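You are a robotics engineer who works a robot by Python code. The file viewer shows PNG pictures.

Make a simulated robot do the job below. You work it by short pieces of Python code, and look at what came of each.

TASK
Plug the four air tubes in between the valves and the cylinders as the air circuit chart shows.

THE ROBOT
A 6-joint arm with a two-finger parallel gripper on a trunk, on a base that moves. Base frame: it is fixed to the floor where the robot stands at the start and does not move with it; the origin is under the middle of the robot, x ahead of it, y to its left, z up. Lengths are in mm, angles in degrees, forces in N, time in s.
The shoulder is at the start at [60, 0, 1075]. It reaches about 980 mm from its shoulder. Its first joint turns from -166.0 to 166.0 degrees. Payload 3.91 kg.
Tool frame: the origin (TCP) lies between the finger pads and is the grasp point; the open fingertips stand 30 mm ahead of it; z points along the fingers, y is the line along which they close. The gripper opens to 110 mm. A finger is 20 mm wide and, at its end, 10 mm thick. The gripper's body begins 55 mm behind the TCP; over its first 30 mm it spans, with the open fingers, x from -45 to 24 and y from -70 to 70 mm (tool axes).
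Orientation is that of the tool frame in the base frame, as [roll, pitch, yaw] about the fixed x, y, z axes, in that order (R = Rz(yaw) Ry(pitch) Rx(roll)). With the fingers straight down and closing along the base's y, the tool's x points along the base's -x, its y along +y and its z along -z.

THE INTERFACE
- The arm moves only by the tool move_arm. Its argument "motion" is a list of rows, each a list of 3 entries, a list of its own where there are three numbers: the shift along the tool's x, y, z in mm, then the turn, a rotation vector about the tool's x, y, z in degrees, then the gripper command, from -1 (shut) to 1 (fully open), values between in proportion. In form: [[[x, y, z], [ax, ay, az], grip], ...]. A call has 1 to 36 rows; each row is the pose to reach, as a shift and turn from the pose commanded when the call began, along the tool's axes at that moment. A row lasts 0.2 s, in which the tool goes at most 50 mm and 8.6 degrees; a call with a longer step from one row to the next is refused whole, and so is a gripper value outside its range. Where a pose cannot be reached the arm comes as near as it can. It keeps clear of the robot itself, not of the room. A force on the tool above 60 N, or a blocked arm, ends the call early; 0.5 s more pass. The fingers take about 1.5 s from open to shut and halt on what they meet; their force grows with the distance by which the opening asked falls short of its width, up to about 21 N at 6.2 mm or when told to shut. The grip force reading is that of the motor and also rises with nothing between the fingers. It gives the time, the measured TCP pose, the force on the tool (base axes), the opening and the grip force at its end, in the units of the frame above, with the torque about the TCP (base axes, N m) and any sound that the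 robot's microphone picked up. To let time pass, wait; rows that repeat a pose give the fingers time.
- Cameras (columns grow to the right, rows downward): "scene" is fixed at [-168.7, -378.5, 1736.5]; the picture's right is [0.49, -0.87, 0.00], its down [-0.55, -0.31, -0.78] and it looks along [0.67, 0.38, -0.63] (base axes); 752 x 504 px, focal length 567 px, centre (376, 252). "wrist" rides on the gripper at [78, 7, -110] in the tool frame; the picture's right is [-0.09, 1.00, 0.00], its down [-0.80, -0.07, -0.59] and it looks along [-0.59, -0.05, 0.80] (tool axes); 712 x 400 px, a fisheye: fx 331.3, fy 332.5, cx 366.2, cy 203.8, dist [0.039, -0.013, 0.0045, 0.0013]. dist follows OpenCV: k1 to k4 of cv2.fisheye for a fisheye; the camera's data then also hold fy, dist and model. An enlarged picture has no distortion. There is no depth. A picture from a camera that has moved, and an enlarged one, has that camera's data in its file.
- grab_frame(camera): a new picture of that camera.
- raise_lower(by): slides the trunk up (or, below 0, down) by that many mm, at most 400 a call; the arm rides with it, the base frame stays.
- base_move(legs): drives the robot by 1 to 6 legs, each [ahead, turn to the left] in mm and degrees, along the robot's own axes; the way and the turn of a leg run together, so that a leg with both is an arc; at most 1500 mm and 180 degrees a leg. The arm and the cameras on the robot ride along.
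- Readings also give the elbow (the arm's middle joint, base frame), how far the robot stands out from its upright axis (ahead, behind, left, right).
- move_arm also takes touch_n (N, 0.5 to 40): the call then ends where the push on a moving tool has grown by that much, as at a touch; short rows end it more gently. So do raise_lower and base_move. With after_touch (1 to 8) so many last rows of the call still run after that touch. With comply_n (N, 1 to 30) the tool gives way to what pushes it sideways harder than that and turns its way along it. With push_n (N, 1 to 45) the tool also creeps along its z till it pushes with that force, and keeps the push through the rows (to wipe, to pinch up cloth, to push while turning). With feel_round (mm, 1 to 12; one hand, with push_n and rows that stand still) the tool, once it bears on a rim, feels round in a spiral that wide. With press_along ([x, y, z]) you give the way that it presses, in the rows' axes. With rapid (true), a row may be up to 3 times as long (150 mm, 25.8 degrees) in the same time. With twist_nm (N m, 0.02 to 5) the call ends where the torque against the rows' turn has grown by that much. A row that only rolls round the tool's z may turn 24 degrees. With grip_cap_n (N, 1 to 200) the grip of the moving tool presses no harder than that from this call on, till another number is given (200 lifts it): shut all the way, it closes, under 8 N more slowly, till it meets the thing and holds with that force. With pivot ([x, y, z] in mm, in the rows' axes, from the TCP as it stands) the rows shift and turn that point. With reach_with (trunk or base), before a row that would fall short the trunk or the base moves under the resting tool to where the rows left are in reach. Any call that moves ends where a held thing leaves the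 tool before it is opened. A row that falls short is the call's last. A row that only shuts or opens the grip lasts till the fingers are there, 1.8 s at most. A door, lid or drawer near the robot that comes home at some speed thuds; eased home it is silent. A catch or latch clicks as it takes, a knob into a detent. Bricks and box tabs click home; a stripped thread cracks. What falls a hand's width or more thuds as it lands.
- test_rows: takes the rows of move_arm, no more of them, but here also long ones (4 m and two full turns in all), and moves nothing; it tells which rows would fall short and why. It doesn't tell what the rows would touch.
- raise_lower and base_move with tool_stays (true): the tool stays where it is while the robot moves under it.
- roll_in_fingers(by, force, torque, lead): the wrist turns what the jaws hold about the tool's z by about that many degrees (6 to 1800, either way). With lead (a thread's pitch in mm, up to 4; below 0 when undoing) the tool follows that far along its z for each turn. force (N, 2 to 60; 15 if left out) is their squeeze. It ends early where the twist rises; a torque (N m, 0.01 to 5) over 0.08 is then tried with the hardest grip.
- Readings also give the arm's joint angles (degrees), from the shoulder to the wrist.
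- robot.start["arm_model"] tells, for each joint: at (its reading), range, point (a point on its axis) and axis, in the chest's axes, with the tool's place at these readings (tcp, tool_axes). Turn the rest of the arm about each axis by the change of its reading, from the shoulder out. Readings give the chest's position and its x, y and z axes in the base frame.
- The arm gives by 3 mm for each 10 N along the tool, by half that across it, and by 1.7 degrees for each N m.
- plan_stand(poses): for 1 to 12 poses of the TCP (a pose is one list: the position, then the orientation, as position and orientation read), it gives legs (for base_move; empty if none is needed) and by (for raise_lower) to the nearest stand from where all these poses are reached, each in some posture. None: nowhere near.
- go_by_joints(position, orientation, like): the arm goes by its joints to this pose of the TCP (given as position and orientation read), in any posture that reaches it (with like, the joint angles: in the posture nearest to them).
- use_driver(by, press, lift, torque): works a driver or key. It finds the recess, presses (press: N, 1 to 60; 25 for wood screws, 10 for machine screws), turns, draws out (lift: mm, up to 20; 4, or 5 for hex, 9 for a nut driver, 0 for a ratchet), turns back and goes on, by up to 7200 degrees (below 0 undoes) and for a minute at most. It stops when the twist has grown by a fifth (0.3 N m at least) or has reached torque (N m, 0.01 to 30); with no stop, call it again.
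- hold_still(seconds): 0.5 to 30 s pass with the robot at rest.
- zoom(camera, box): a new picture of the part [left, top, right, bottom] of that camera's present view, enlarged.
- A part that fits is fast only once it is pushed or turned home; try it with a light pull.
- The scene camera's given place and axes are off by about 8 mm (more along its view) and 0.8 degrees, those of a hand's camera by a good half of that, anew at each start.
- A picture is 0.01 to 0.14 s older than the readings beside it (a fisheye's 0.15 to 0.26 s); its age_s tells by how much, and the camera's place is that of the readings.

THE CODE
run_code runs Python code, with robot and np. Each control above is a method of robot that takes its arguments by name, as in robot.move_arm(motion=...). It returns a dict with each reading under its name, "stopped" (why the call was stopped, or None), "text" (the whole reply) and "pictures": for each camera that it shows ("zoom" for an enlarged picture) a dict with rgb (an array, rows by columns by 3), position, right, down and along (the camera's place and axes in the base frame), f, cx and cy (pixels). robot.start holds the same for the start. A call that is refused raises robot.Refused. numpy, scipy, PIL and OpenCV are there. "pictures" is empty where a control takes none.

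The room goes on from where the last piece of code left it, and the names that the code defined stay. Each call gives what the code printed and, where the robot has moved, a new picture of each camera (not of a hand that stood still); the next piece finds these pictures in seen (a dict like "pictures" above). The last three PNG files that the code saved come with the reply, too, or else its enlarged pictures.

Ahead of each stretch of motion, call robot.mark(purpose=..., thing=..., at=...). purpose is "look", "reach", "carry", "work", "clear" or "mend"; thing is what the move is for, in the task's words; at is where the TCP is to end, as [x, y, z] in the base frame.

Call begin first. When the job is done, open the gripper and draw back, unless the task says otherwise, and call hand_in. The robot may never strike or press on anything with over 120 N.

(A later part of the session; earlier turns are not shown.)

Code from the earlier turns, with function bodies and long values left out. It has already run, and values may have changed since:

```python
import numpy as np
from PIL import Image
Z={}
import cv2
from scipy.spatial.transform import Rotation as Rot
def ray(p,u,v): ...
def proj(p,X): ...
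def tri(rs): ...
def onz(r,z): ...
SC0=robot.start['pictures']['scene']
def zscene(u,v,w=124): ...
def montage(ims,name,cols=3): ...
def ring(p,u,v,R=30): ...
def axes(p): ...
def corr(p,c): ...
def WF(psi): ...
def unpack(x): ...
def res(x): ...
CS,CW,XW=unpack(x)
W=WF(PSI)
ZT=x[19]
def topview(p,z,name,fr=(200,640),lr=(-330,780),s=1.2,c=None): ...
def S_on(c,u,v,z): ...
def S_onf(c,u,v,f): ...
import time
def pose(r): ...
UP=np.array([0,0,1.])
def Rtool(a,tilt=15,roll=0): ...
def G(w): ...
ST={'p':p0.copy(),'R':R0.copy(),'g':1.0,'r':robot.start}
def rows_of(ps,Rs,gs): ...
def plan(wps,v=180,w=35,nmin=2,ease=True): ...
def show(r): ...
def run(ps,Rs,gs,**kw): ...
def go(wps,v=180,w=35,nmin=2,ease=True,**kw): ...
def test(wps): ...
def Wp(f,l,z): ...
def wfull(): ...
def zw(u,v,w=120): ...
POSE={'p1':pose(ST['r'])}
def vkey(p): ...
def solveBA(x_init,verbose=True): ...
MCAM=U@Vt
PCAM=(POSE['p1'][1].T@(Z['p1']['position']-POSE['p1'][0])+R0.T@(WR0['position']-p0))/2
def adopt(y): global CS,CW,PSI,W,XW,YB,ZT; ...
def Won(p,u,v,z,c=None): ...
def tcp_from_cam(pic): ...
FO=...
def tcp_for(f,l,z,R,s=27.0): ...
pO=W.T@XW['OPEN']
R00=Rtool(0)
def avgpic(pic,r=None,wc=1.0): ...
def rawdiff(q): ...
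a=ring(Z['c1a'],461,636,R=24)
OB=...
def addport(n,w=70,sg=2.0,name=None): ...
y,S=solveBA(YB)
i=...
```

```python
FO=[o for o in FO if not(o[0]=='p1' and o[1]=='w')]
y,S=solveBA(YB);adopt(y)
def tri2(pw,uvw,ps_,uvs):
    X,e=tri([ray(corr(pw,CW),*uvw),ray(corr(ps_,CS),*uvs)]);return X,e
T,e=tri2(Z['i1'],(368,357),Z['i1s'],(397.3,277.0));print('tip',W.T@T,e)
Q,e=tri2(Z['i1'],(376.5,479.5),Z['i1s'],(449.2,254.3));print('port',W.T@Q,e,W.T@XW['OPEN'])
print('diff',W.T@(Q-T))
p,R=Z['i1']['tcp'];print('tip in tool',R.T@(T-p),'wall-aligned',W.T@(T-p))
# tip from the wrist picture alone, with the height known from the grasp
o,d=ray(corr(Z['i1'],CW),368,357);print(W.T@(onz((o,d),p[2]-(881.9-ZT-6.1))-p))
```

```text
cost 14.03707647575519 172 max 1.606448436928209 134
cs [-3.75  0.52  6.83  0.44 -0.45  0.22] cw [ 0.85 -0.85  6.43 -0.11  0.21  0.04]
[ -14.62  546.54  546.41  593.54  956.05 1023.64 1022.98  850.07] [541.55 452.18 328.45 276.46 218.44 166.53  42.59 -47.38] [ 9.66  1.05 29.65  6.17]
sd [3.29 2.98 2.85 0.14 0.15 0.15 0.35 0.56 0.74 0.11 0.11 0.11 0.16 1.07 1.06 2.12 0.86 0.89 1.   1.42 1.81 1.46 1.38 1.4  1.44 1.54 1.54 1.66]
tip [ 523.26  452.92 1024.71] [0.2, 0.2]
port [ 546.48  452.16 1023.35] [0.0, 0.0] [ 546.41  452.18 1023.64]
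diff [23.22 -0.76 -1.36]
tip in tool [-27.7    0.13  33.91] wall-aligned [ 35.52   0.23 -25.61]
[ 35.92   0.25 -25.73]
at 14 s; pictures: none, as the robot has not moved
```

```python
F_=W[:,0]
pface=ST['p']+(Q-T)  # TCP when the tip is at the port's face
robot.mark(purpose='work',thing='orange air tube, push first plug into door cylinder OPEN',at=[float(v) for v in pface+F_*13])
ds=[-19,-14,-9,-5,-2.5,-1,.5,2,3.5,5,6.5,8,9.5,11,12.5,14]
ps=[pface+F_*d for d in ds]
r=run(ps,[R00]*len(ps),[-1]*len(ps),touch_n=6)
print('depth',F_@(pose(r)[0]-pface))
time.sleep(.3)
a=zw(366,205,130);b=zscene(290,210,124);montage([a['rgb'],b['rgb']],'m1.png',2)
```

```text
time_s: 17.0
position: [615.1, 308.0, 1049.2]
orientation: [180.0, 14.8, 165.3]
ft_force: [-0.7, 1.0, 0.7]
wrist_torque: [0.0, -0.05, 0.05]
grip_width: 11.4
finger_force: 20.7
joint angles: [-32.4, 33.6, 0.0, 84.3, -13.5, 52.6, 54.4]
elbow: [274.4, 138.1, 1387.9]
joints allow a turn about the tool's z of: [110.0, -220.0]
trunk travel left (down, up): [-500.0, 110.0]
robot x, y, heading: [1.8, -1.1, -0.1]
stands out: [647.0, 260.0, 379.0, 263.0]
chest position: [-0.3, 0.0, 1073.6]
chest axes: [[1.0, 0.0, -0.0001], [0.0, 1.0, -0.0001], [0.0001, 0.0001, 1.0]]
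stopped in row 15: the force on the tool changed by as much as was asked; the commanded pose now lies on the row's line, as far along as the tool got
t 17.0 stop stopped in row 15: the force on the tool changed by as much as was asked; the commanded pose now lies on the row's line, as far along as the tool got TCPw [ 517.45  453.28 1049.2 ] err [0. 0. 0.] rot 0.0 Fw [-0.93  0.79  0.7 ] T [ 0.01 -0.05  0.05] w 11.4 20.7 q [-32.4, 33.6, 0.0, 84.3, -13.5, 52.6, 54.4] {}
depth 6.235310283480517
at 17 s; pictures: scene, wrist, m1.png
```

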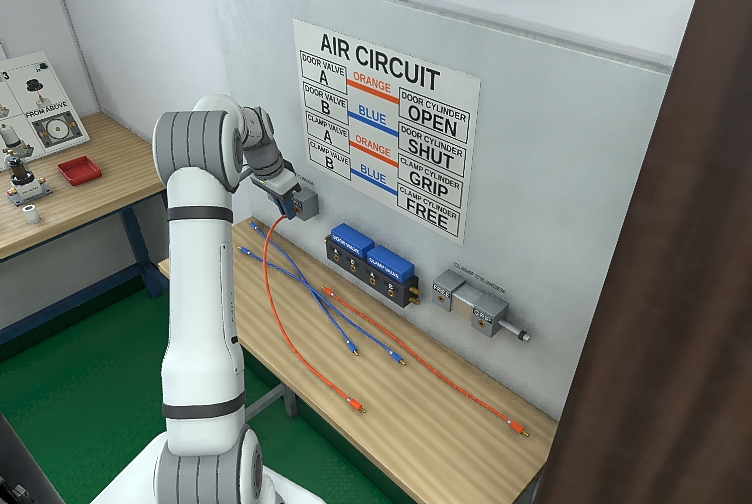

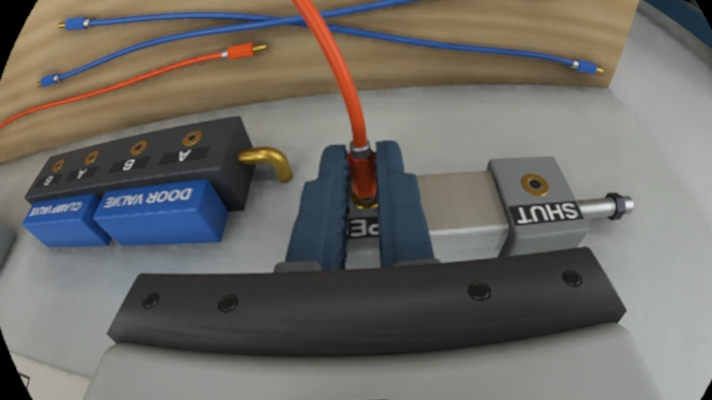

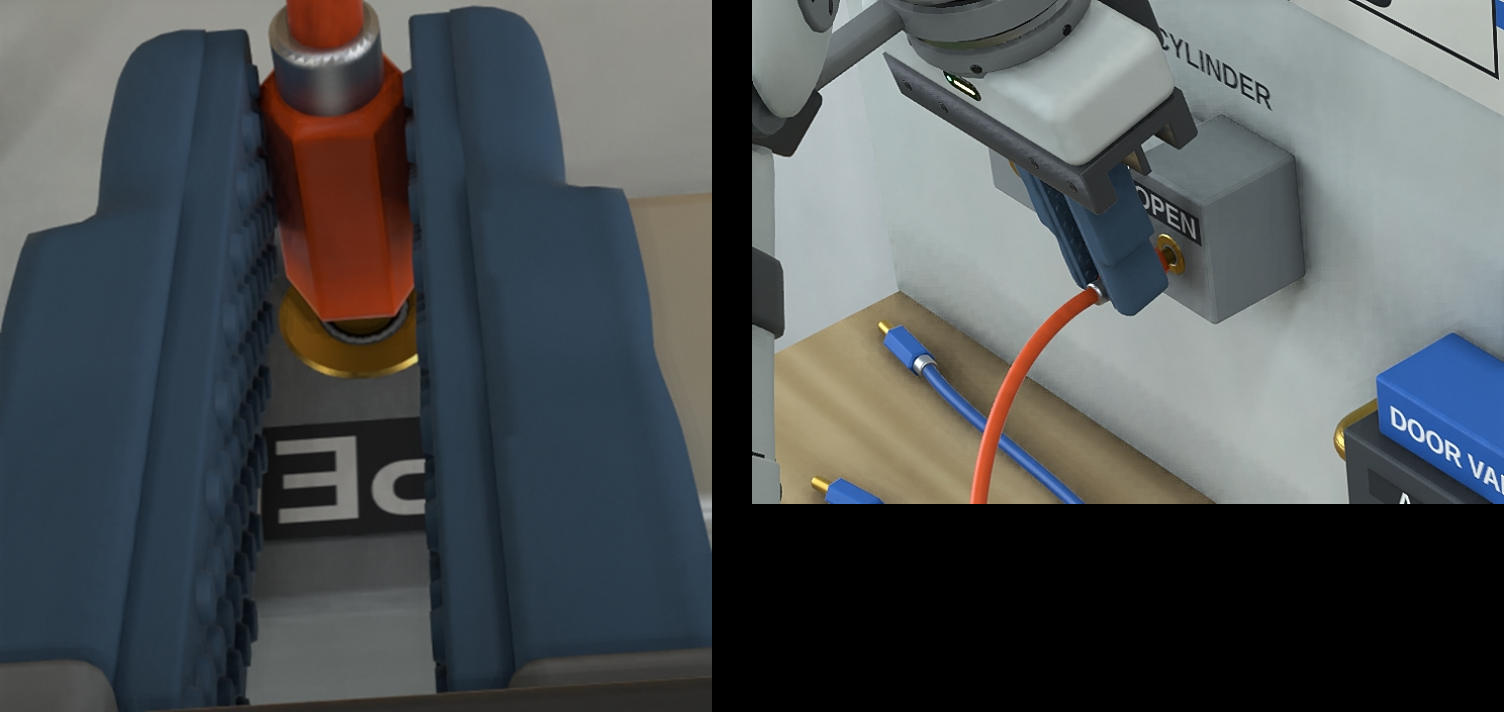

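```python
ST['p']=pface+F_*6.3;ST['R']=R00
ds=np.arange(7.5,17.6,1.0)
r=run([pface+F_*d for d in ds],[R00]*len(ds),[-1]*len(ds),touch_n=20)
print('depth',F_@(pose(r)[0]-pface));print(r['text'])
time.sleep(.3)
a=zw(366,205,130);b=zscene(290,210,124);montage([a['rgb'],b['rgb']],'m1.png',2)
```

```text
t 19.6 stop None TCPw [ 524.51  452.75 1048.6 ] err [-4.2   1.26 -0.06] rot 0.81 Fw [-11.94   1.02   0.  ] T [0.03 0.28 0.  ] w 11.4 21.0 q [-31.7, 34.5, 0.0, 82.7, -12.7, 53.6, 53.0] {'heard': 'snap'}
depth 13.298904816084736
time_s: 19.6
position: [621.8, 305.7, 1048.6]
orientation: [179.9, 14.2, 165.3]
ft_force: [-11.3, 4.0, 0.0]
wrist_torque: [0.1, 0.26, 0.0]
grip_width: 11.4
finger_force: 21.0
joint angles: [-31.7, 34.5, 0.0, 82.7, -12.7, 53.6, 53.0]
elbow: [279.8, 134.9, 1383.3]
joints allow a turn about the tool's z of: [120.0, -220.0]
trunk travel left (down, up): [-500.0, 110.0]
robot x, y, heading: [1.8, -1.1, -0.1]
stands out: [654.0, 260.0, 377.0, 263.0]
chest position: [-0.9, 0.2, 1074.2]
chest axes: [[1.0, 0.0, 0.0011], [0.0, 1.0, -0.0004], [-0.0011, 0.0004, 1.0]]
heard: snap
at 20 s; pictures: scene, wrist, m1.png
```

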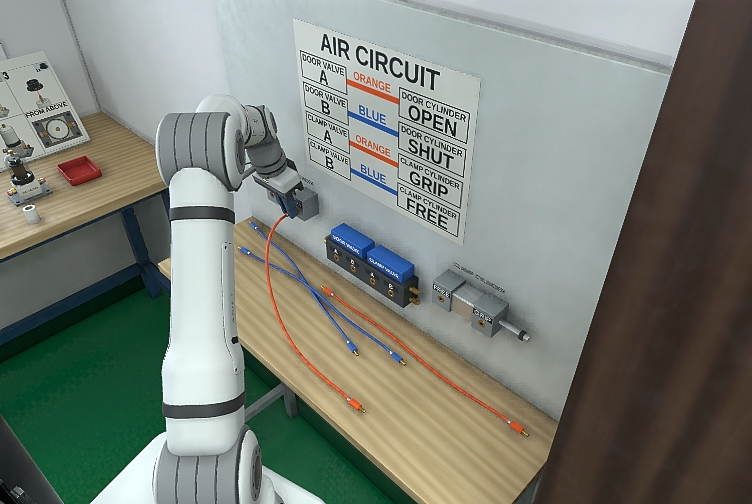

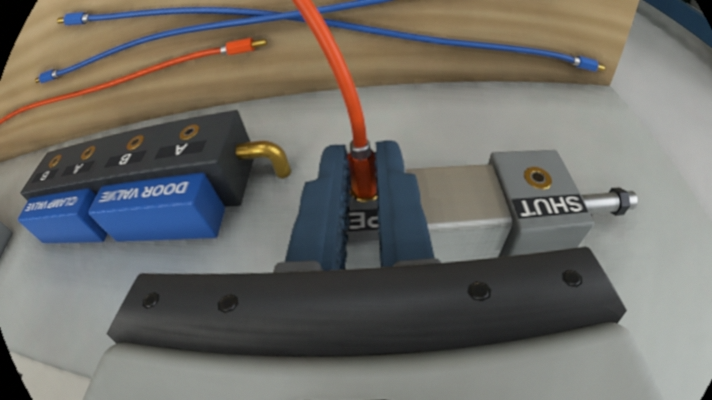

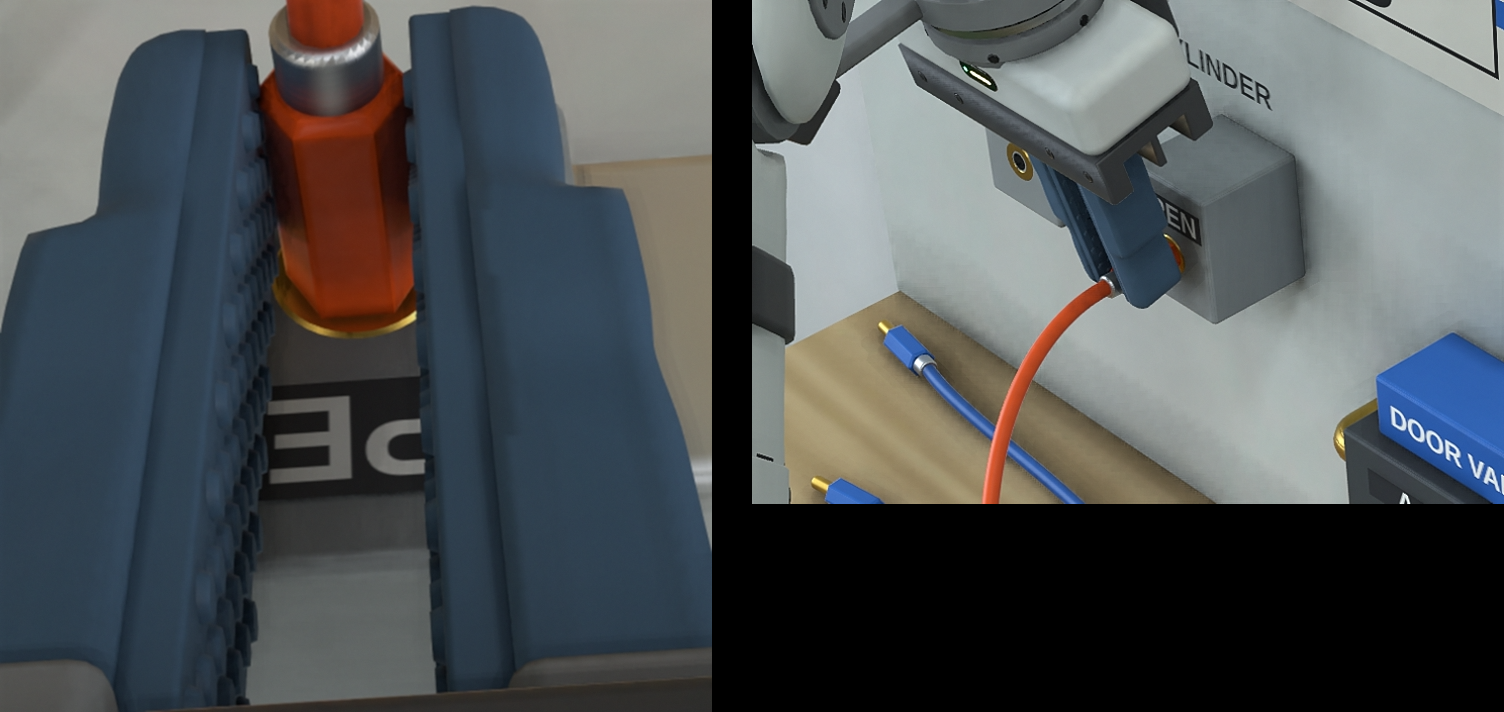

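```python
robot.mark(purpose='work',thing='orange air tube, light pull to check the plug in OPEN',at=[float(v) for v in pface+F_*11])
ds=[14,12,10.8,10.8,10.8]
r=run([pface+F_*d for d in ds],[R00]*len(ds),[-1]*len(ds))
print('depth',F_@(pose(r)[0]-pface));print([l for l in r['text'].split('\n') if 'force' in l or 'heard' in l])
Z['e']=zscene(355,404,124)
```

```text
t 20.7 stop None TCPw [ 524.22  452.67 1048.2 ] err [ 2.21  1.19 -0.46] rot 0.14 Fw [2.28 2.76 0.7 ] T [ 0.1  -0.07  0.06] w 11.4 21.2 q [-32.0, 34.1, 0.0, 83.5, -13.4, 52.7, 53.8] {}
depth 13.00861799682464
['ft_force: [2.9, 2.1, 0.7]', 'mean force: [1.86, 1.25, 0.96]', 'finger_force: 21.2']
at 21 s; pictures: scene, wrist, 069_zoom.png
```

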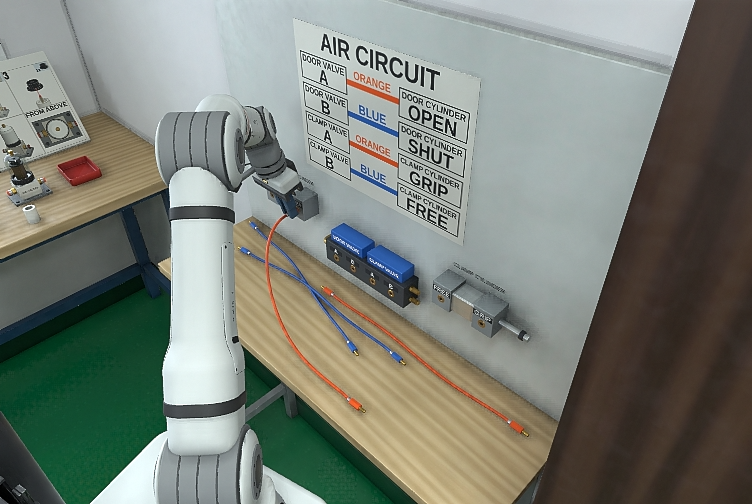

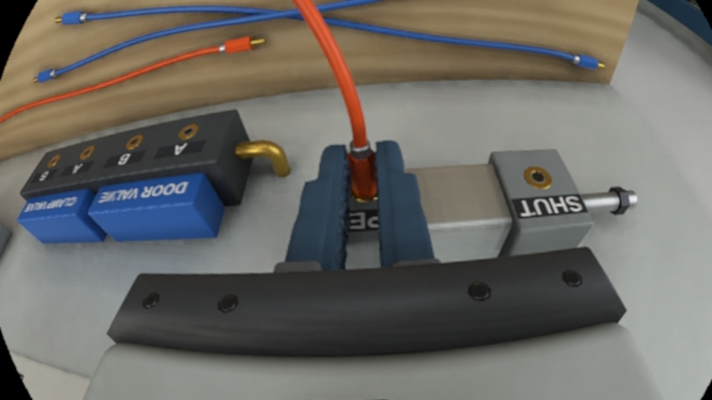

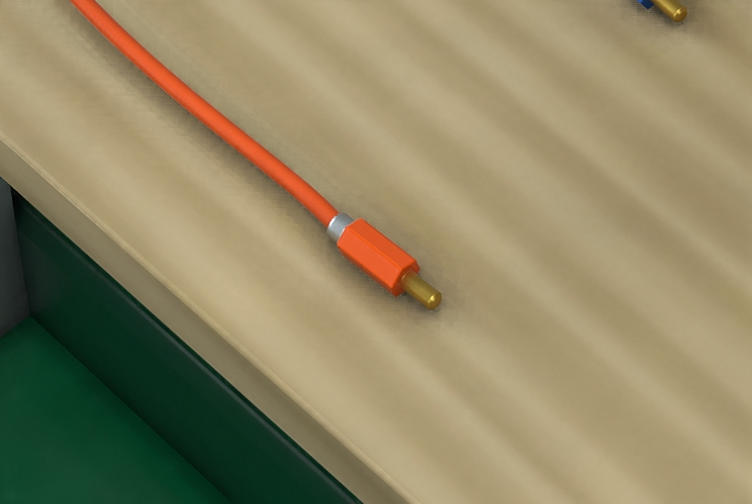

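```python
ds=[9.2,9.2,9.2]
r=run([pface+F_*d for d in ds],[R00]*len(ds),[-1]*len(ds))
print('depth',F_@(pose(r)[0]-pface));print([l for l in r['text'].split('\n') if 'force' in l or 'heard' in l])
def plug_from(pic,tip,fer,c):
    a=Won(pic,*tip,ZT+6.1,c);b=Won(pic,*fer,ZT+6.1,c);d=(a-b);L=np.linalg.norm(d);d/=L
    ang=np.degrees(np.arctan2(d[1],d[0]));print('tip',a,'ferrule',b,'len',round(L,1),'dir',round(ang,1));return a,ang
tp,ang=plug_from(Z['e'],(435.5,302),(342,228),CS)
def grasp_pose(tp,ang,tilt=15,roll=0,back=27.0,dz=0):
    R=Rtool(ang,tilt,roll);d=np.array([np.cos(np.radians(ang)),np.sin(np.radians(ang)),0])
    c=W@(np.array([tp[0],tp[1],ZT+6.1])-d*back)
    low=max(-(R@np.array([sx*10,sy*16,30]))[2] for sx in(-1,1) for sy in(-1,1))
    s=(low+.6+dz-6.1)/(-R[2,2])
    return c-R[:,2]*s,R
pg,Rg=grasp_pose(tp,ang);print(W.T@pg)
test([(pg-Rg[:,2]*55,Rg,G(30)),(pg,Rg,G(30))])
```

```text
t 21.4 stop None TCPw [ 523.04  452.05 1047.5 ] err [ 2.63  0.57 -1.16] rot 0.4 Fw [ 4.85  2.4  -0.5 ] T [ 0.06 -0.1   0.07] w 11.4 20.9 q [-32.0, 33.8, 0.0, 84.0, -13.7, 52.2, 54.0] {}
depth 11.826428738322782
['ft_force: [5.3, 1.1, -0.5]', 'mean force: [4.97, 0.76, -0.12]', 'finger_force: 20.9']
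tip [361.44  56.45 856.17] ferrule [360.34  96.3  856.17] len 39.9 dir -88.4
[360.5   90.42 882.23]
every row is in reach
at 21 s; pictures: scene, wrist
```

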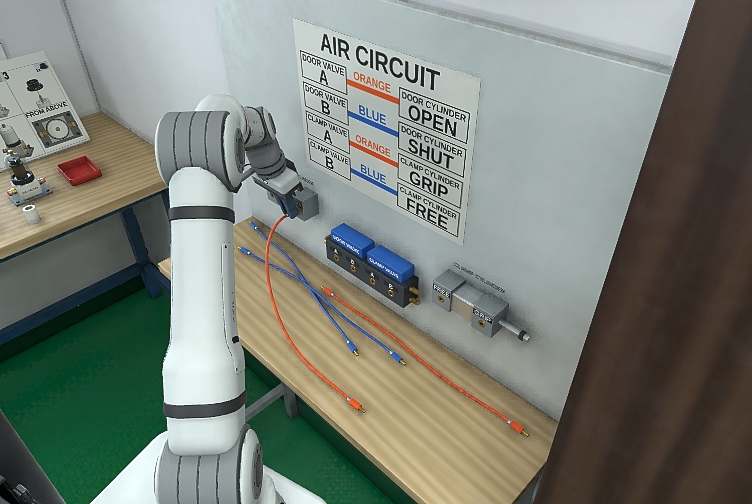

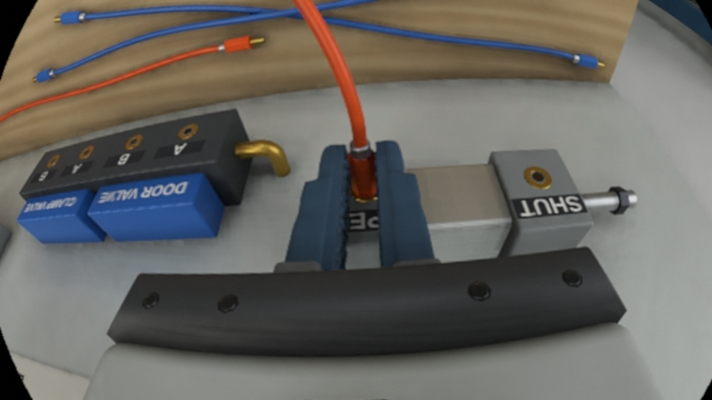

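```python
def release(pn,R,w=30):
    return run([pn,pn,pn],[R]*3,[-1,G(w),G(w)])
robot.mark(purpose='clear',thing='orange air tube, first plug',at=[float(v) for v in pface+F_*12.5-R00[:,2]*35])
r=release(pface+F_*12.3,R00)
pre=pg-Rg[:,2]*50
robot.mark(purpose='reach',thing='orange air tube, second plug',at=[float(v) for v in pg])
r=go([(ST['p']-R00[:,2]*28,R00,G(30)),(Wp(465,385,1085),Rtool(-15),G(30)),(Wp(385,190,1020),Rtool(-62),G(30)),(pre,Rg,G(30))],v=200,w=38)
time.sleep(.4)
def look_plug(tp,name,w=120):
    q=avgpic(wfull());uv=proj(corr(q,CW),W@tp);Z[name]=avgpic(zw(uv[0],uv[1]-15,w));rawdiff(Z[name]);print('pred tip',proj(corr(Z[name],CW),W@tp))
look_plug(tp,'p3')
```

```text
t 22.5 stop None TCPw [ 523.47  452.78 1049.1 ] err [-0.04  1.3   0.44] rot 0.36 Fw [-0.31 -0.39  0.4 ] T [-0.01 -0.01 -0.01] w 29.8 0.1 q [-32.0, 33.9, 0.0, 84.0, -13.7, 52.2, 54.0] {}
t 26.0 stop None TCPw [359.23 105.79 929.4 ] err [-0.91  2.43 -1.13] rot 0.17 Fw [0.21 0.37 0.8 ] T [0.04 0.   0.02] w 29.8 0.0 q [-10.7, 15.9, 0.0, 140.0, -25.7, 32.9, 136.4] {}
cam [-0.58  1.92 -0.24] [ 0.07  0.07 -0.15]
read [-0.91  2.43 -1.13] [ 0.07  0.1  -0.12]
pred tip [360.89 457.2 ]
at 26 s; pictures: scene, wrist, 077_zoom.png
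```

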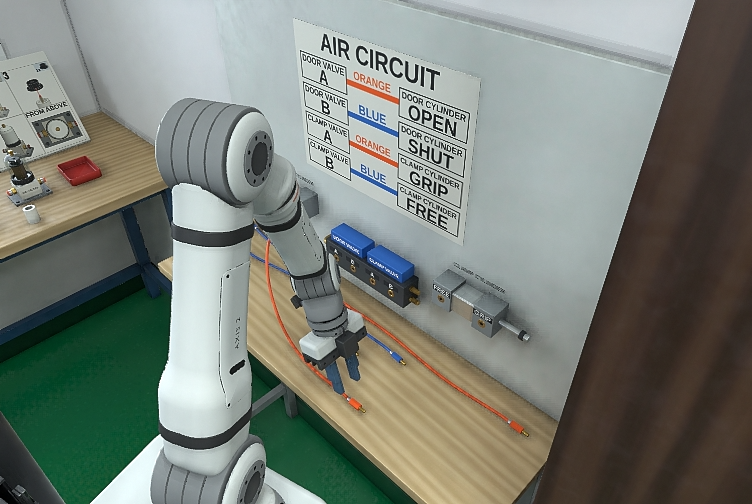

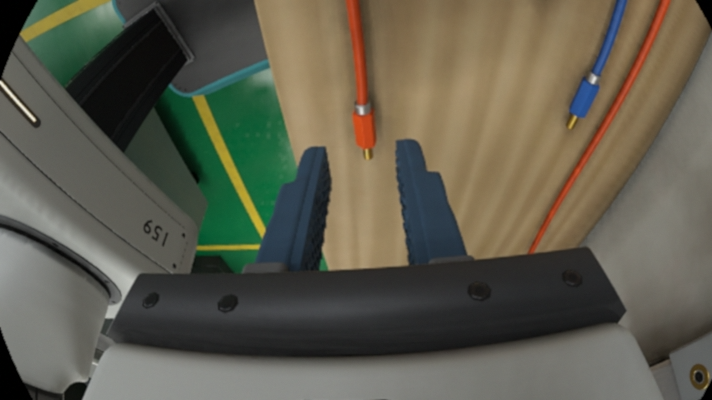

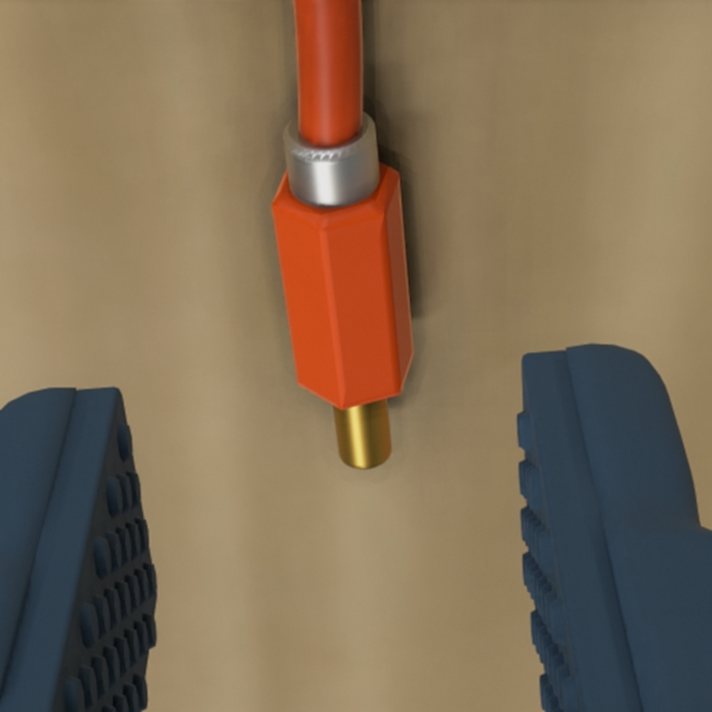

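```python
tp2,ang2=plug_from(Z['p3'],(364.5,452),(332,153),CW)
pg,Rg=grasp_pose(tp2,(ang+ang2)/2,back=26.5);print(W.T@pg)
def grab(pg,Rg,w=30):
    ps,Rs,gs=plan([(pg+UP*8-Rg[:,2]*0,Rg,G(w)),(pg,Rg,G(w-2))],v=80)
    ps+=[pg,pg];Rs+=[Rg,Rg];gs+=[G(w-4),-1]
    return run(ps,Rs,gs)
r=grab(pg,Rg);time.sleep(.4)
Z['g2']=avgpic(zw(362,178,100));rawdiff(Z['g2'])
```

```text
tip [361.89  57.22 856.17] ferrule [360.69  96.71 856.17] len 39.5 dir -88.3
[360.92  90.69 882.23]
t 28.2 stop None TCPw [361.25  90.92 881.7 ] err [ 0.33  0.23 -0.53] rot 0.28 Fw [ 0.97 -0.16  1.2 ] T [ 0.03 -0.01  0.01] w 11.5 20.8 q [-8.5, 23.5, 0.0, 141.1, -34.5, 25.0, 144.2] {}
cam [0.65 2.3  0.75] [ 0.18  0.02 -0.01]
read [ 0.33  0.23 -0.53] [0.14 0.2  0.14]
at 28 s; pictures: scene, wrist, 080_zoom.png
```

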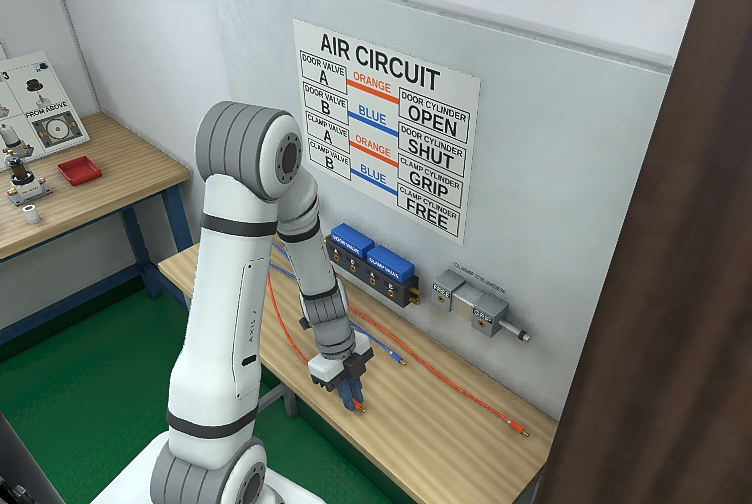

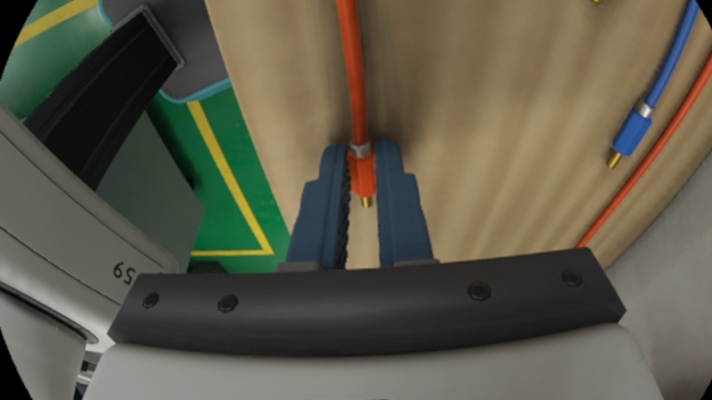

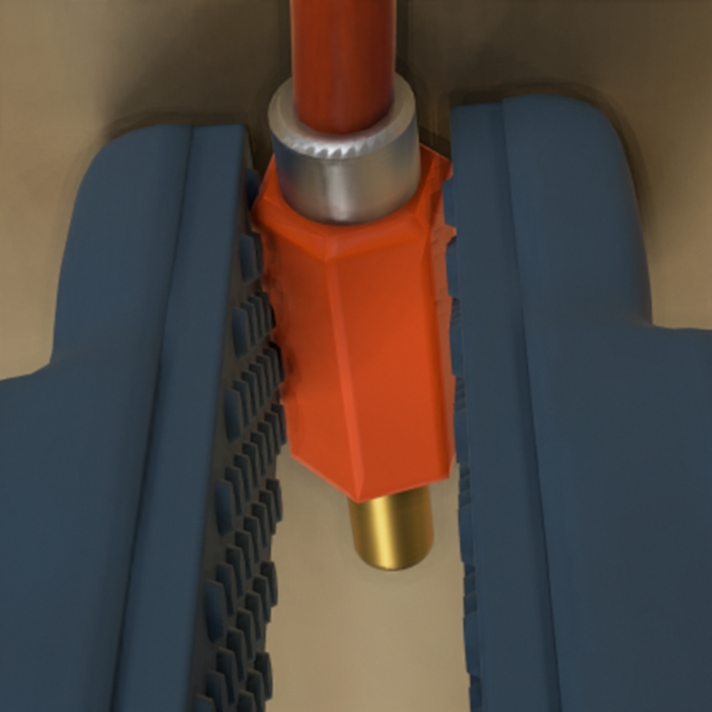

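```python
TIPW=np.array([35.5,0.2,-25.7])
def tcp_at(n,depth,tipw=None): return XW[n]-W@(TIPW if tipw is None else tipw)+F_*depth
R00=Rtool(0);F_=W[:,0]
robot.mark(purpose='carry',thing='orange air tube, second plug, to door valve A',at=[float(v) for v in tcp_at('dA',13)])
r=go([(ST['p']+Wp(3,8,32),Rtool(-85),-1),(Wp(405,200,975),Rtool(-52),-1),(Wp(455,305,984),Rtool(-14),-1),(tcp_at('dA',-22),R00,-1)],v=160,w=34)
time.sleep(.4)
def look_ins(n,name):
    Z[name]=avgpic(zw(366,205,130));rawdiff(Z[name])
    uv=proj(corr(SC0,CS),XW[n]-F_*12);Z[name+'s']=zscene(*uv,124)
    ps_=Z[name+'s'];uv=proj(corr(ps_,CS),XW[n]-F_*18);x0=int(uv[0]-89);y0=int(uv[1]-89)
    Z[name+'o']=(x0,y0)
    c=cv2.resize(ps_['rgb'][y0:y0+178,x0:x0+178],None,fx=4,fy=4,interpolation=cv2.INTER_CUBIC)
    montage([Z[name]['rgb'],c],'m1.png',2)
    p,R=Z[name]['tcp'];Tp=p+W@TIPW
    print('pred wrist tip',proj(corr(Z[name],CW),Tp),'port',proj(corr(Z[name],CW),XW[n]))
    print('pred scene tip',(proj(corr(ps_,CS),Tp)-[x0,y0])*4+[712,0],'port',(proj(corr(ps_,CS),XW[n])-[x0,y0])*4+[712,0])
look_ins('dA','i2')
```

```text
t 31.9 stop None TCPw [489.72 327.41 982.1 ] err [ 0.67 -0.84  0.35] rot 0.08 Fw [-0.31 -0.39  0.4 ] T [-0.01 -0.    0.02] w 11.5 20.9 q [-25.0, 25.5, 0.0, 110.3, -17.0, 33.7, 52.9] {}
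cam [-0.44 -0.57  1.14] [-0.02  0.12 -0.16]
read [ 0.67 -0.84  0.35] [ 0.02 -0.    0.08]
pred wrist tip [368.14 354.65] port [388.5  477.51]
pred scene tip [1039.31  375.32] port [1219.62  264.12]
at 32 s; pictures: scene, wrist, m1.png
```

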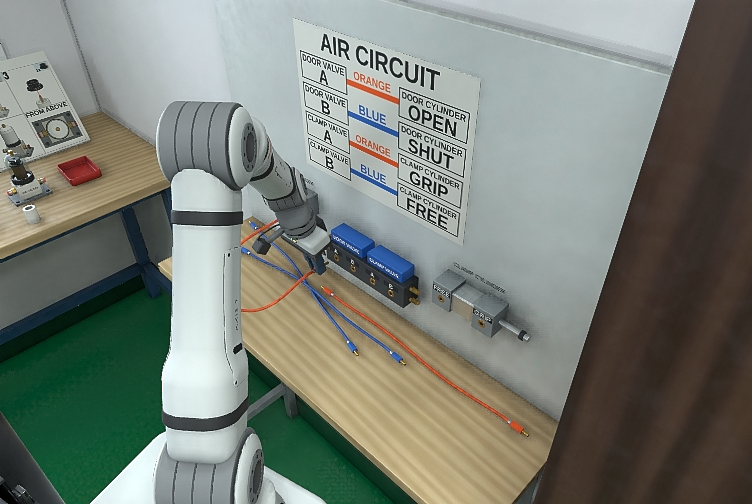

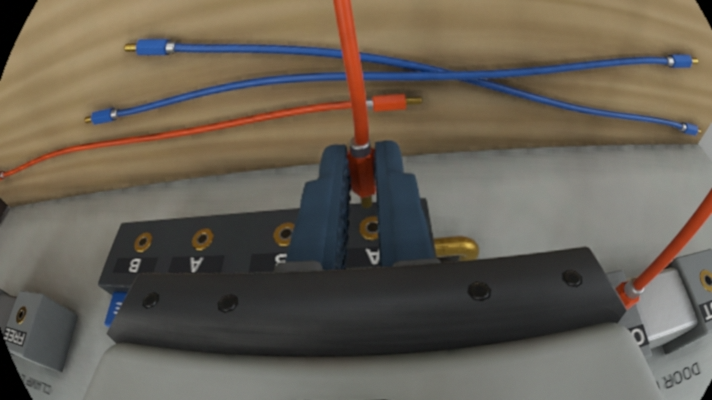

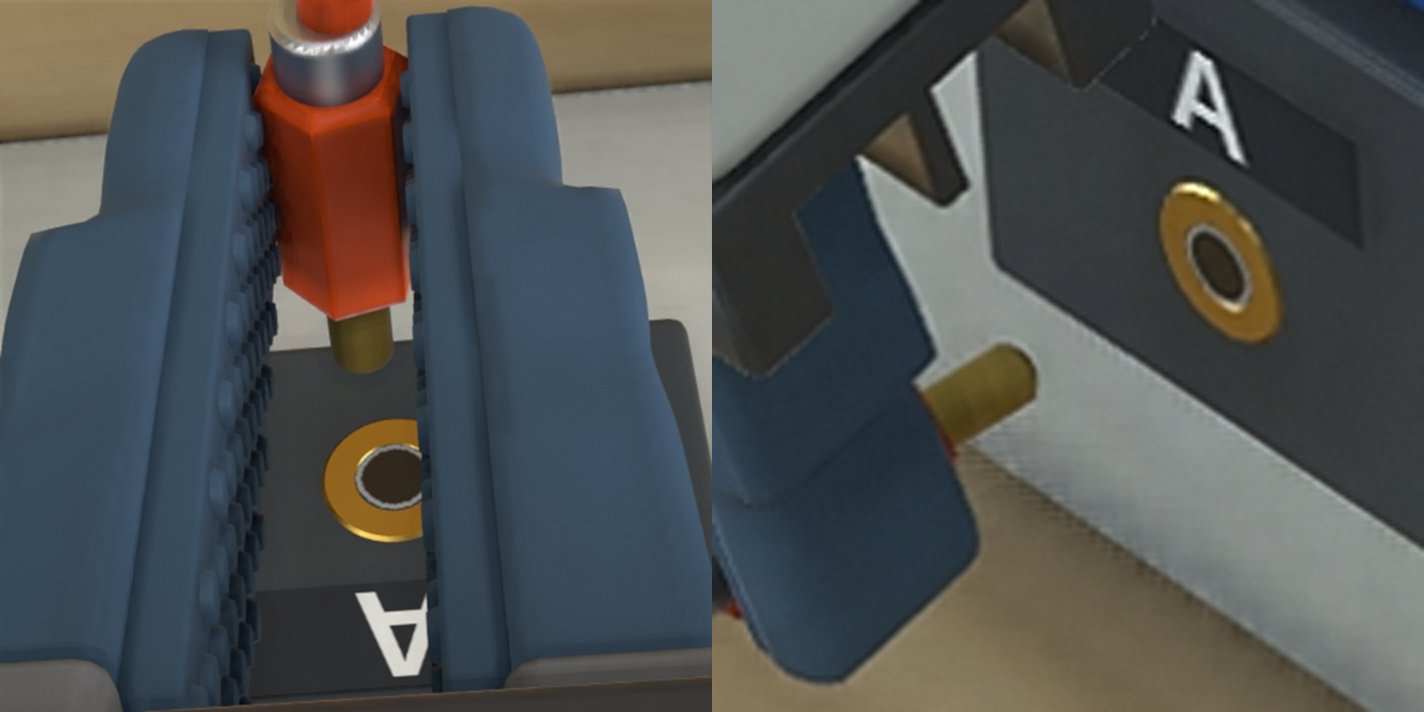

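```python
def offs(name,n,tw,pw,ts,ps_):
    x0,y0=Z[name+'o'];f=lambda a:(x0+(a[0]-712)/4,y0+a[1]/4)
    T,e=tri2(Z[name],tw,Z[name+'s'],f(ts));Q,e2=tri2(Z[name],pw,Z[name+'s'],f(ps_))
    p,R=Z[name]['tcp']
    print('tip',W.T@T,e,'port',W.T@Q,e2,'model',W.T@XW[n]);print('diff',W.T@(Q-T),'tip from TCP',W.T@(T-p))
    print('finger front corner behind tip',F_@(T-p)-F_@(R@[-10,0,30]))
    return ST['p']+(Q-T)
pface=offs('i2','dA',(361.5,355),(395,480.5),(1018,372),(1221,263))
```

```text
tip [521.86 327.51 958.78] [0.1, 0.1] port [547.24 329.01 955.75] [0.2, 0.2] model [546.54 328.45 956.05]
diff [25.38  1.49 -3.02] tip from TCP [ 32.74  -0.26 -23.47]
finger front corner behind tip 15.330157132665772
at 32 s; pictures: none, as the robot has not moved
```

```python
def insert(pface,thing,R=None):
    R=R00 if R is None else R
    robot.mark(purpose='work',thing=thing,at=[float(v) for v in pface+F_*13])
    d0=F_@(ST['p']-pface);lat=ST['p']-pface-F_*d0
    ds=list(np.linspace(d0,-4,int(np.ceil((-4-d0)/4.6))+1)[1:])+[-1.5,.5,2.5,4.5,6.5,8.3,10,11.5,13,14.3,15.5,16.5,17.3]
    ps=[pface+F_*d+lat*max(0,(-9-d)/(-9-d0)) for d in ds]
    r=run(ps,[R]*len(ps),[-1]*len(ps),touch_n=20)
    dep=F_@(pose(r)[0]-pface);print('depth',round(dep,1),'heard',r.get('heard'))
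    if r['stopped'] or not r.get('heard'): return False
    ds=[13.5,10.5,9,9,9]
    r=run([pface+F_*d for d in ds],[R]*len(ds),[-1]*len(ds))
    print('pull: depth',round(F_@(pose(r)[0]-pface),1),[l for l in r['text'].split('\n') if 'mean' in l or 'heard' in l])
    return True
ok=insert(pface,'orange air tube, push second plug into door valve A and check it')
a=zw(366,205,130);Z['e']=zscene(258,250,124);montage([a['rgb'],Z['e']['rgb']],'m1.png',2)
```

```text
t 35.8 stop None TCPw [526.42 329.74 979.5 ] err [-5.31  0.    0.78] rot 0.73 Fw [-17.14  -2.82   3.1 ] T [-0.06  0.28 -0.03] w 11.5 21.3 q [-22.3, 29.4, 0.0, 103.9, -14.7, 36.3, 48.0] {'heard': 'snap'}
depth 12.0 heard snap
t 36.9 stop None TCPw [525.93 329.62 979.  ] err [ 2.51 -0.12  0.28] rot 0.33 Fw [ 4.97 -2.42  3.5 ] T [-0.05 -0.18 -0.08] w 11.5 20.6 q [-22.6, 28.8, 0.0, 105.1, -16.2, 34.9, 49.6] {}
pull: depth 11.5 ['mean force: [3.22, -4.01, 2.58]']
at 37 s; pictures: scene, wrist, m1.png
```

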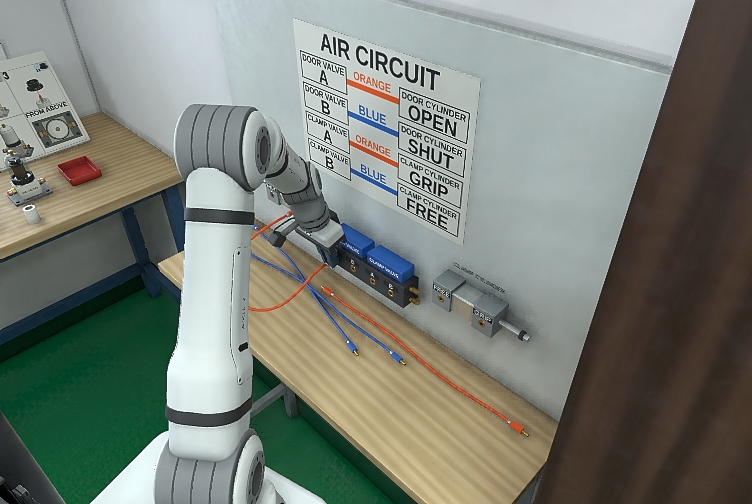

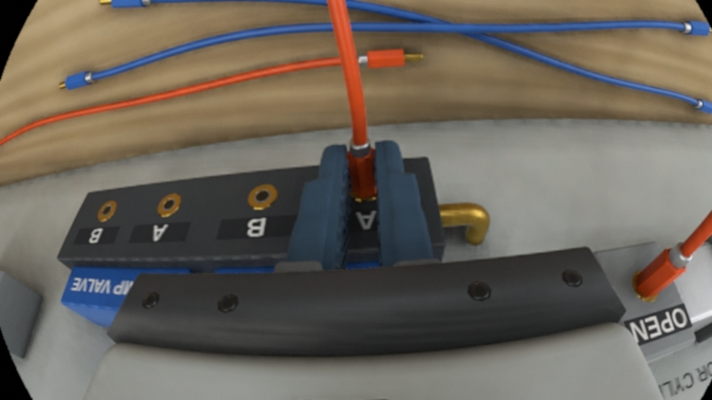

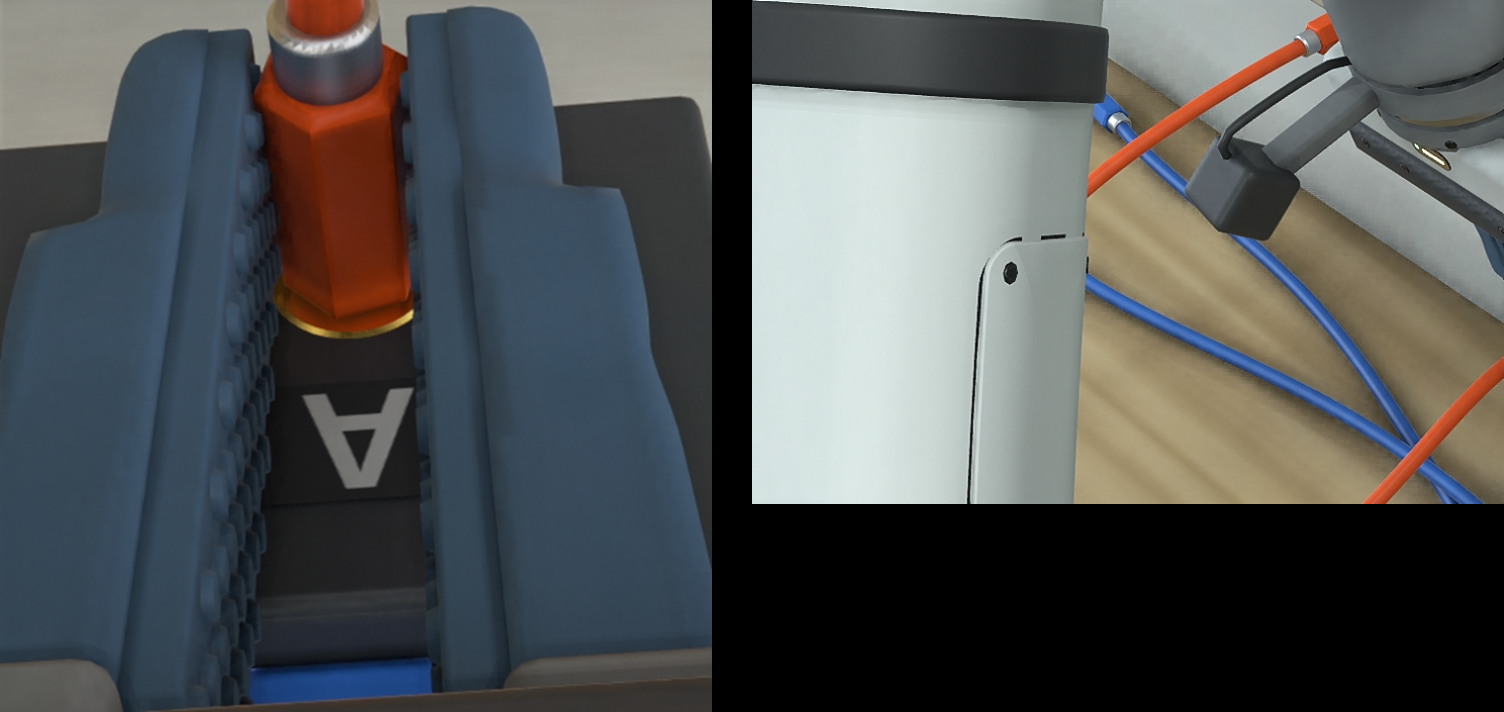

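```python
def tool_on(pic,ps_,u,v,ax,val):
    o,d=ray(corr(pic,CS),u,v);p,R=ps_;o=R.T@(o-p);d=R.T@d;return o+d*(val-o[ax])/d[ax]
for u,v in[(540,634),(541,560),(1085,238),(1080,312),(1088,145),(548,470)]:print(tool_on(Z['p1s'],POSE['p1'],u/2,v/2,0,24))
for u,v in[(367,378),(367,456),(375,285)]:print(tool_on(Z['p1s'],POSE['p1'],u/2,v/2,0,-24))
for u,v in[(494,105),(494,200)]:print('box',tool_on(Z['p1s'],POSE['p1'],u/2,v/2,0,-45))
for u,v in[(946,440),(995,572),(1168,510),(1120,382)]:print('cam',tool_on(Z['p1s'],POSE['p1'],u/2,v/2,1,7))
tp,ang=plug_from(Z['c1b'],(455,185.5),(272,135),CW)
tp_,ang_=plug_from(Z['a'],(169.5,157.5),(214,180),CS)
```

```text
[ 24.    57.38 -60.45]
[ 24.    57.65 -80.24]
[ 24.   -52.18 -79.87]
[ 24.   -53.15 -59.63]
[  24.    -50.26 -105.06]
[  24.     56.86 -102.71]
[-24.    55.22 -75.23]
[-24.    55.21 -54.84]
[-24.    53.71 -97.7 ]
box [-45.    15.18 -94.61]
box [-45.    14.76 -70.23]
cam [  58.11    7.   -106.9 ]
cam [ 72.06   7.   -87.55]
cam [ 106.68    7.   -140.31]
cam [  93.43    7.   -157.65]
tip [484.04 631.3  856.17] ferrule [489.29 592.88 856.17] len 38.8 dir 97.8
tip [482.96 630.61 856.17] ferrule [488.74 593.69 856.17] len 37.4 dir 98.9
at 37 s; pictures: none, as the robot has not moved
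```

```python
def boxpts(x0,x1,y0,y1,z0,z1,st=6):
    g=[np.linspace(a,b,max(2,int(abs(b-a)/st)+1)) for a,b in((x0,x1),(y0,y1),(z0,z1))]
    A=np.stack(np.meshgrid(*g),-1).reshape(-1,3)
    m=np.zeros(len(A),bool)
    for i,(a,b) in enumerate(((x0,x1),(y0,y1),(z0,z1))): m|=(A[:,i]==a)|(A[:,i]==b)
    return A[m]
th=np.linspace(0,2*np.pi,30)
BODY=np.vstack([boxpts(-24,24,-57,57,-105,-55),boxpts(-45,-24,-18,18,-100,-68),boxpts(58,108,-12,26,-158,-88),
  np.array([[42*np.cos(t),42*np.sin(t),z] for t in th for z in np.arange(-255,-100,8)])])
def gpts(w): return np.vstack([BODY]+[boxpts(-10,10,s*(w/2),s*(w/2+11),8,30) for s in(-1,1)]+[boxpts(-11,11,s*(w/2),s*(w/2+18),-55,8) for s in(-1,1)])
OBS={'wall':([593,-600,0],[700,900,2000]),'valve':([546.5,133,939],[594,361,1026]),'silencer':([560,106,945],[580,133,988]),'pipe':([558,361,955],[594,388,975]),
'doorcyl':([546.4,430,1003],[594,563,1056]),'doorrod':([560,563,1019],[580,640,1040]),'clampcyl':([546.4,-69,1003],[594,64,1056]),'clamprod':([560,-150,1019],[580,-69,1040]),'cabinet':([100,-700,0],[700,-245,2000])}
def clear(ps,Rs,gs):
    best={}
    for i,(p,R,g) in enumerate(zip(ps,Rs,gs)):
        A=(gpts(max((g+1)*55,11))@R.T+p)@W
        for k,(lo,hi) in OBS.items():
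            d=np.linalg.norm(np.maximum(0,np.maximum(np.array(lo)-A,A-np.array(hi))),axis=1).min()
            if d<best.get(k,(1e9,))[0]:best[k]=(round(float(d)),i)
    print(len(ps),'rows; clearance',{k:v for k,v in best.items() if v[0]<45})
for u,v in[(695,0),(531,503)]:
    o,d=ray(corr(SC0,CS),u,v);o=W.T@o;d=W.T@d;print([ (o+d*(l-o[1])/d[1]).round() for l in(-245,-260,-280)])
for u,v in[(170,348),(0,445)]:
    o,d=ray(corr(Z['wa'],CW),u,v);o=W.T@o;d=W.T@d;print('cab/wall',o+d*(593.5-o[0])/d[0])
print('table corners',Won(Z['wa'],185,368,ZT),Won(Z['wa'],2,22,ZT))
pg,Rg=grasp_pose(tp,94,back=27);print(W.T@pg)
pre=pg+Wp(-12,-10,42)
wps=[(ST['p']-R00[:,2]*32,R00,G(30)),(Wp(470,375,1075),Rtool(14),G(30)),(Wp(445,500,1085),Rtool(50),G(30)),(Wp(450,590,990),Rtool(86),G(30)),(pre,Rg,G(30))]
clear(*plan(wps,200,38));clear([pre+(pg-pre)*t for t in np.linspace(0,1,6)],[Rg]*6,[G(30)]*6);test(wps+[(pg,Rg,G(30))])
```

```text
[array([ 462., -245., 1602.]), array([ 412., -260., 1614.]), array([ 345., -280., 1631.])]
[array([ 458., -245.,  796.]), array([ 408., -260.,  885.]), array([ 342., -280., 1004.])]
cab/wall [ 593.5  -265.28  823.72]
cab/wall [ 593.5  -273.34  963.58]
table corners [ 592.6  -231.83  850.07] [ 313.51 -226.32  850.07]
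[486.41 597.4  882.23]
17 rows; clearance {'valve': (10, 0), 'pipe': (24, 0), 'doorcyl': (12, 16), 'doorrod': (27, 16)}
6 rows; clearance {'doorcyl': (7, 2), 'doorrod': (24, 2)}
every row is in reach
at 37 s; pictures: scene, wrist
```

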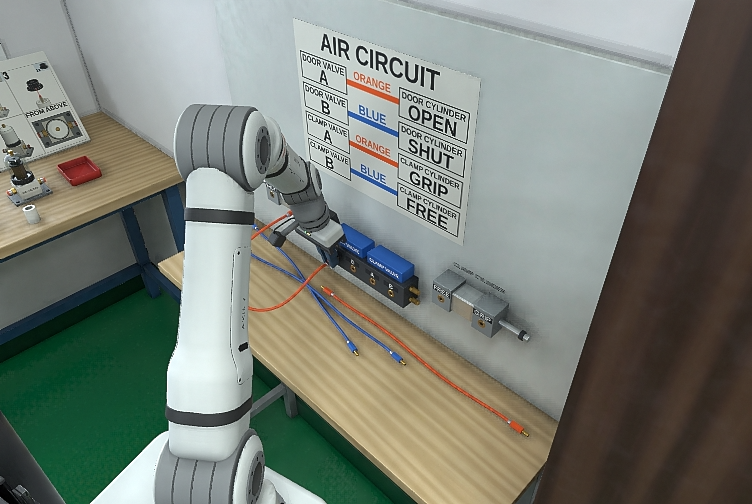

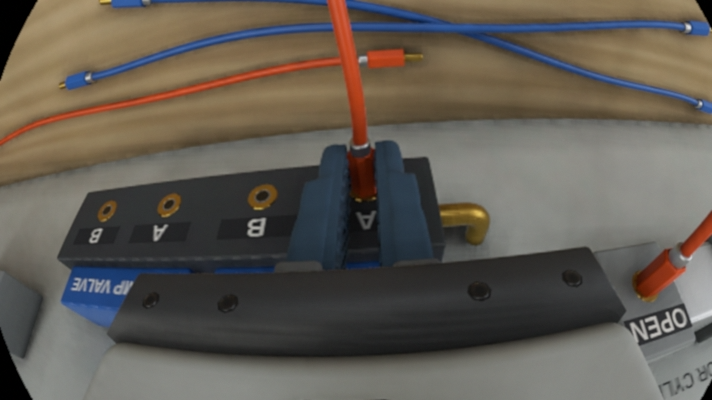

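```python
pg,Rg=grasp_pose(tp,95,tilt=9,back=27.5)
pre=pg+Wp(-10,-4,45)
robot.mark(purpose='clear',thing='orange air tube, second plug',at=[float(v) for v in pface+F_*11.7-R00[:,2]*35])
r=release(pface+F_*11.7,R00)
wps=[(ST['p']-R00[:,2]*32,R00,G(30)),(Wp(470,375,1078),Rtool(14,14),G(30)),(Wp(448,500,1088),Rtool(50,12),G(30)),(Wp(455,592,1000),Rtool(87,9),G(30)),(pre,Rg,G(30))]
clear(*plan(wps,200,38));clear([pre+(pg-pre)*t for t in np.linspace(0,1,6)],[Rg]*6,[G(30)]*6)
robot.mark(purpose='reach',thing='blue air tube (door valve B to door cylinder SHUT), first plug',at=[float(v) for v in pg])
r=go(wps,v=200,w=38)
time.sleep(.4);look_plug(tp,'p4')
```

```text
t 38.0 stop None TCPw [525.81 329.28 977.5 ] err [-0.31 -0.46 -1.22] rot 0.41 Fw [ 0.48  0.13 -0.2 ] T [ 0.    0.   -0.01] w 30.4 0.0 q [-22.4, 29.1, 0.0, 104.8, -15.2, 34.8, 48.7] {}
17 rows; clearance {'valve': (7, 0), 'pipe': (19, 0), 'doorcyl': (9, 16), 'doorrod': (23, 16)}
6 rows; clearance {'doorcyl': (5, 3), 'doorrod': (21, 1)}
t 41.9 stop None TCPw [478.17 594.75 925.9 ] err [ 1.38 -1.1  -0.96] rot 0.14 Fw [0.07 0.53 0.5 ] T [-0.01  0.01  0.  ] w 30.4 0.1 q [-37.8, 54.9, 0.0, 63.7, 7.4, 55.1, -46.6] {}
cam [ 0.37 -1.78  0.28] [-0.09  0.18 -0.14]
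read [ 1.38 -1.1  -0.96] [-0.1   0.1  -0.02]
pred tip [366.73 461.09]
at 42 s; pictures: scene, wrist, 096_zoom.png
```

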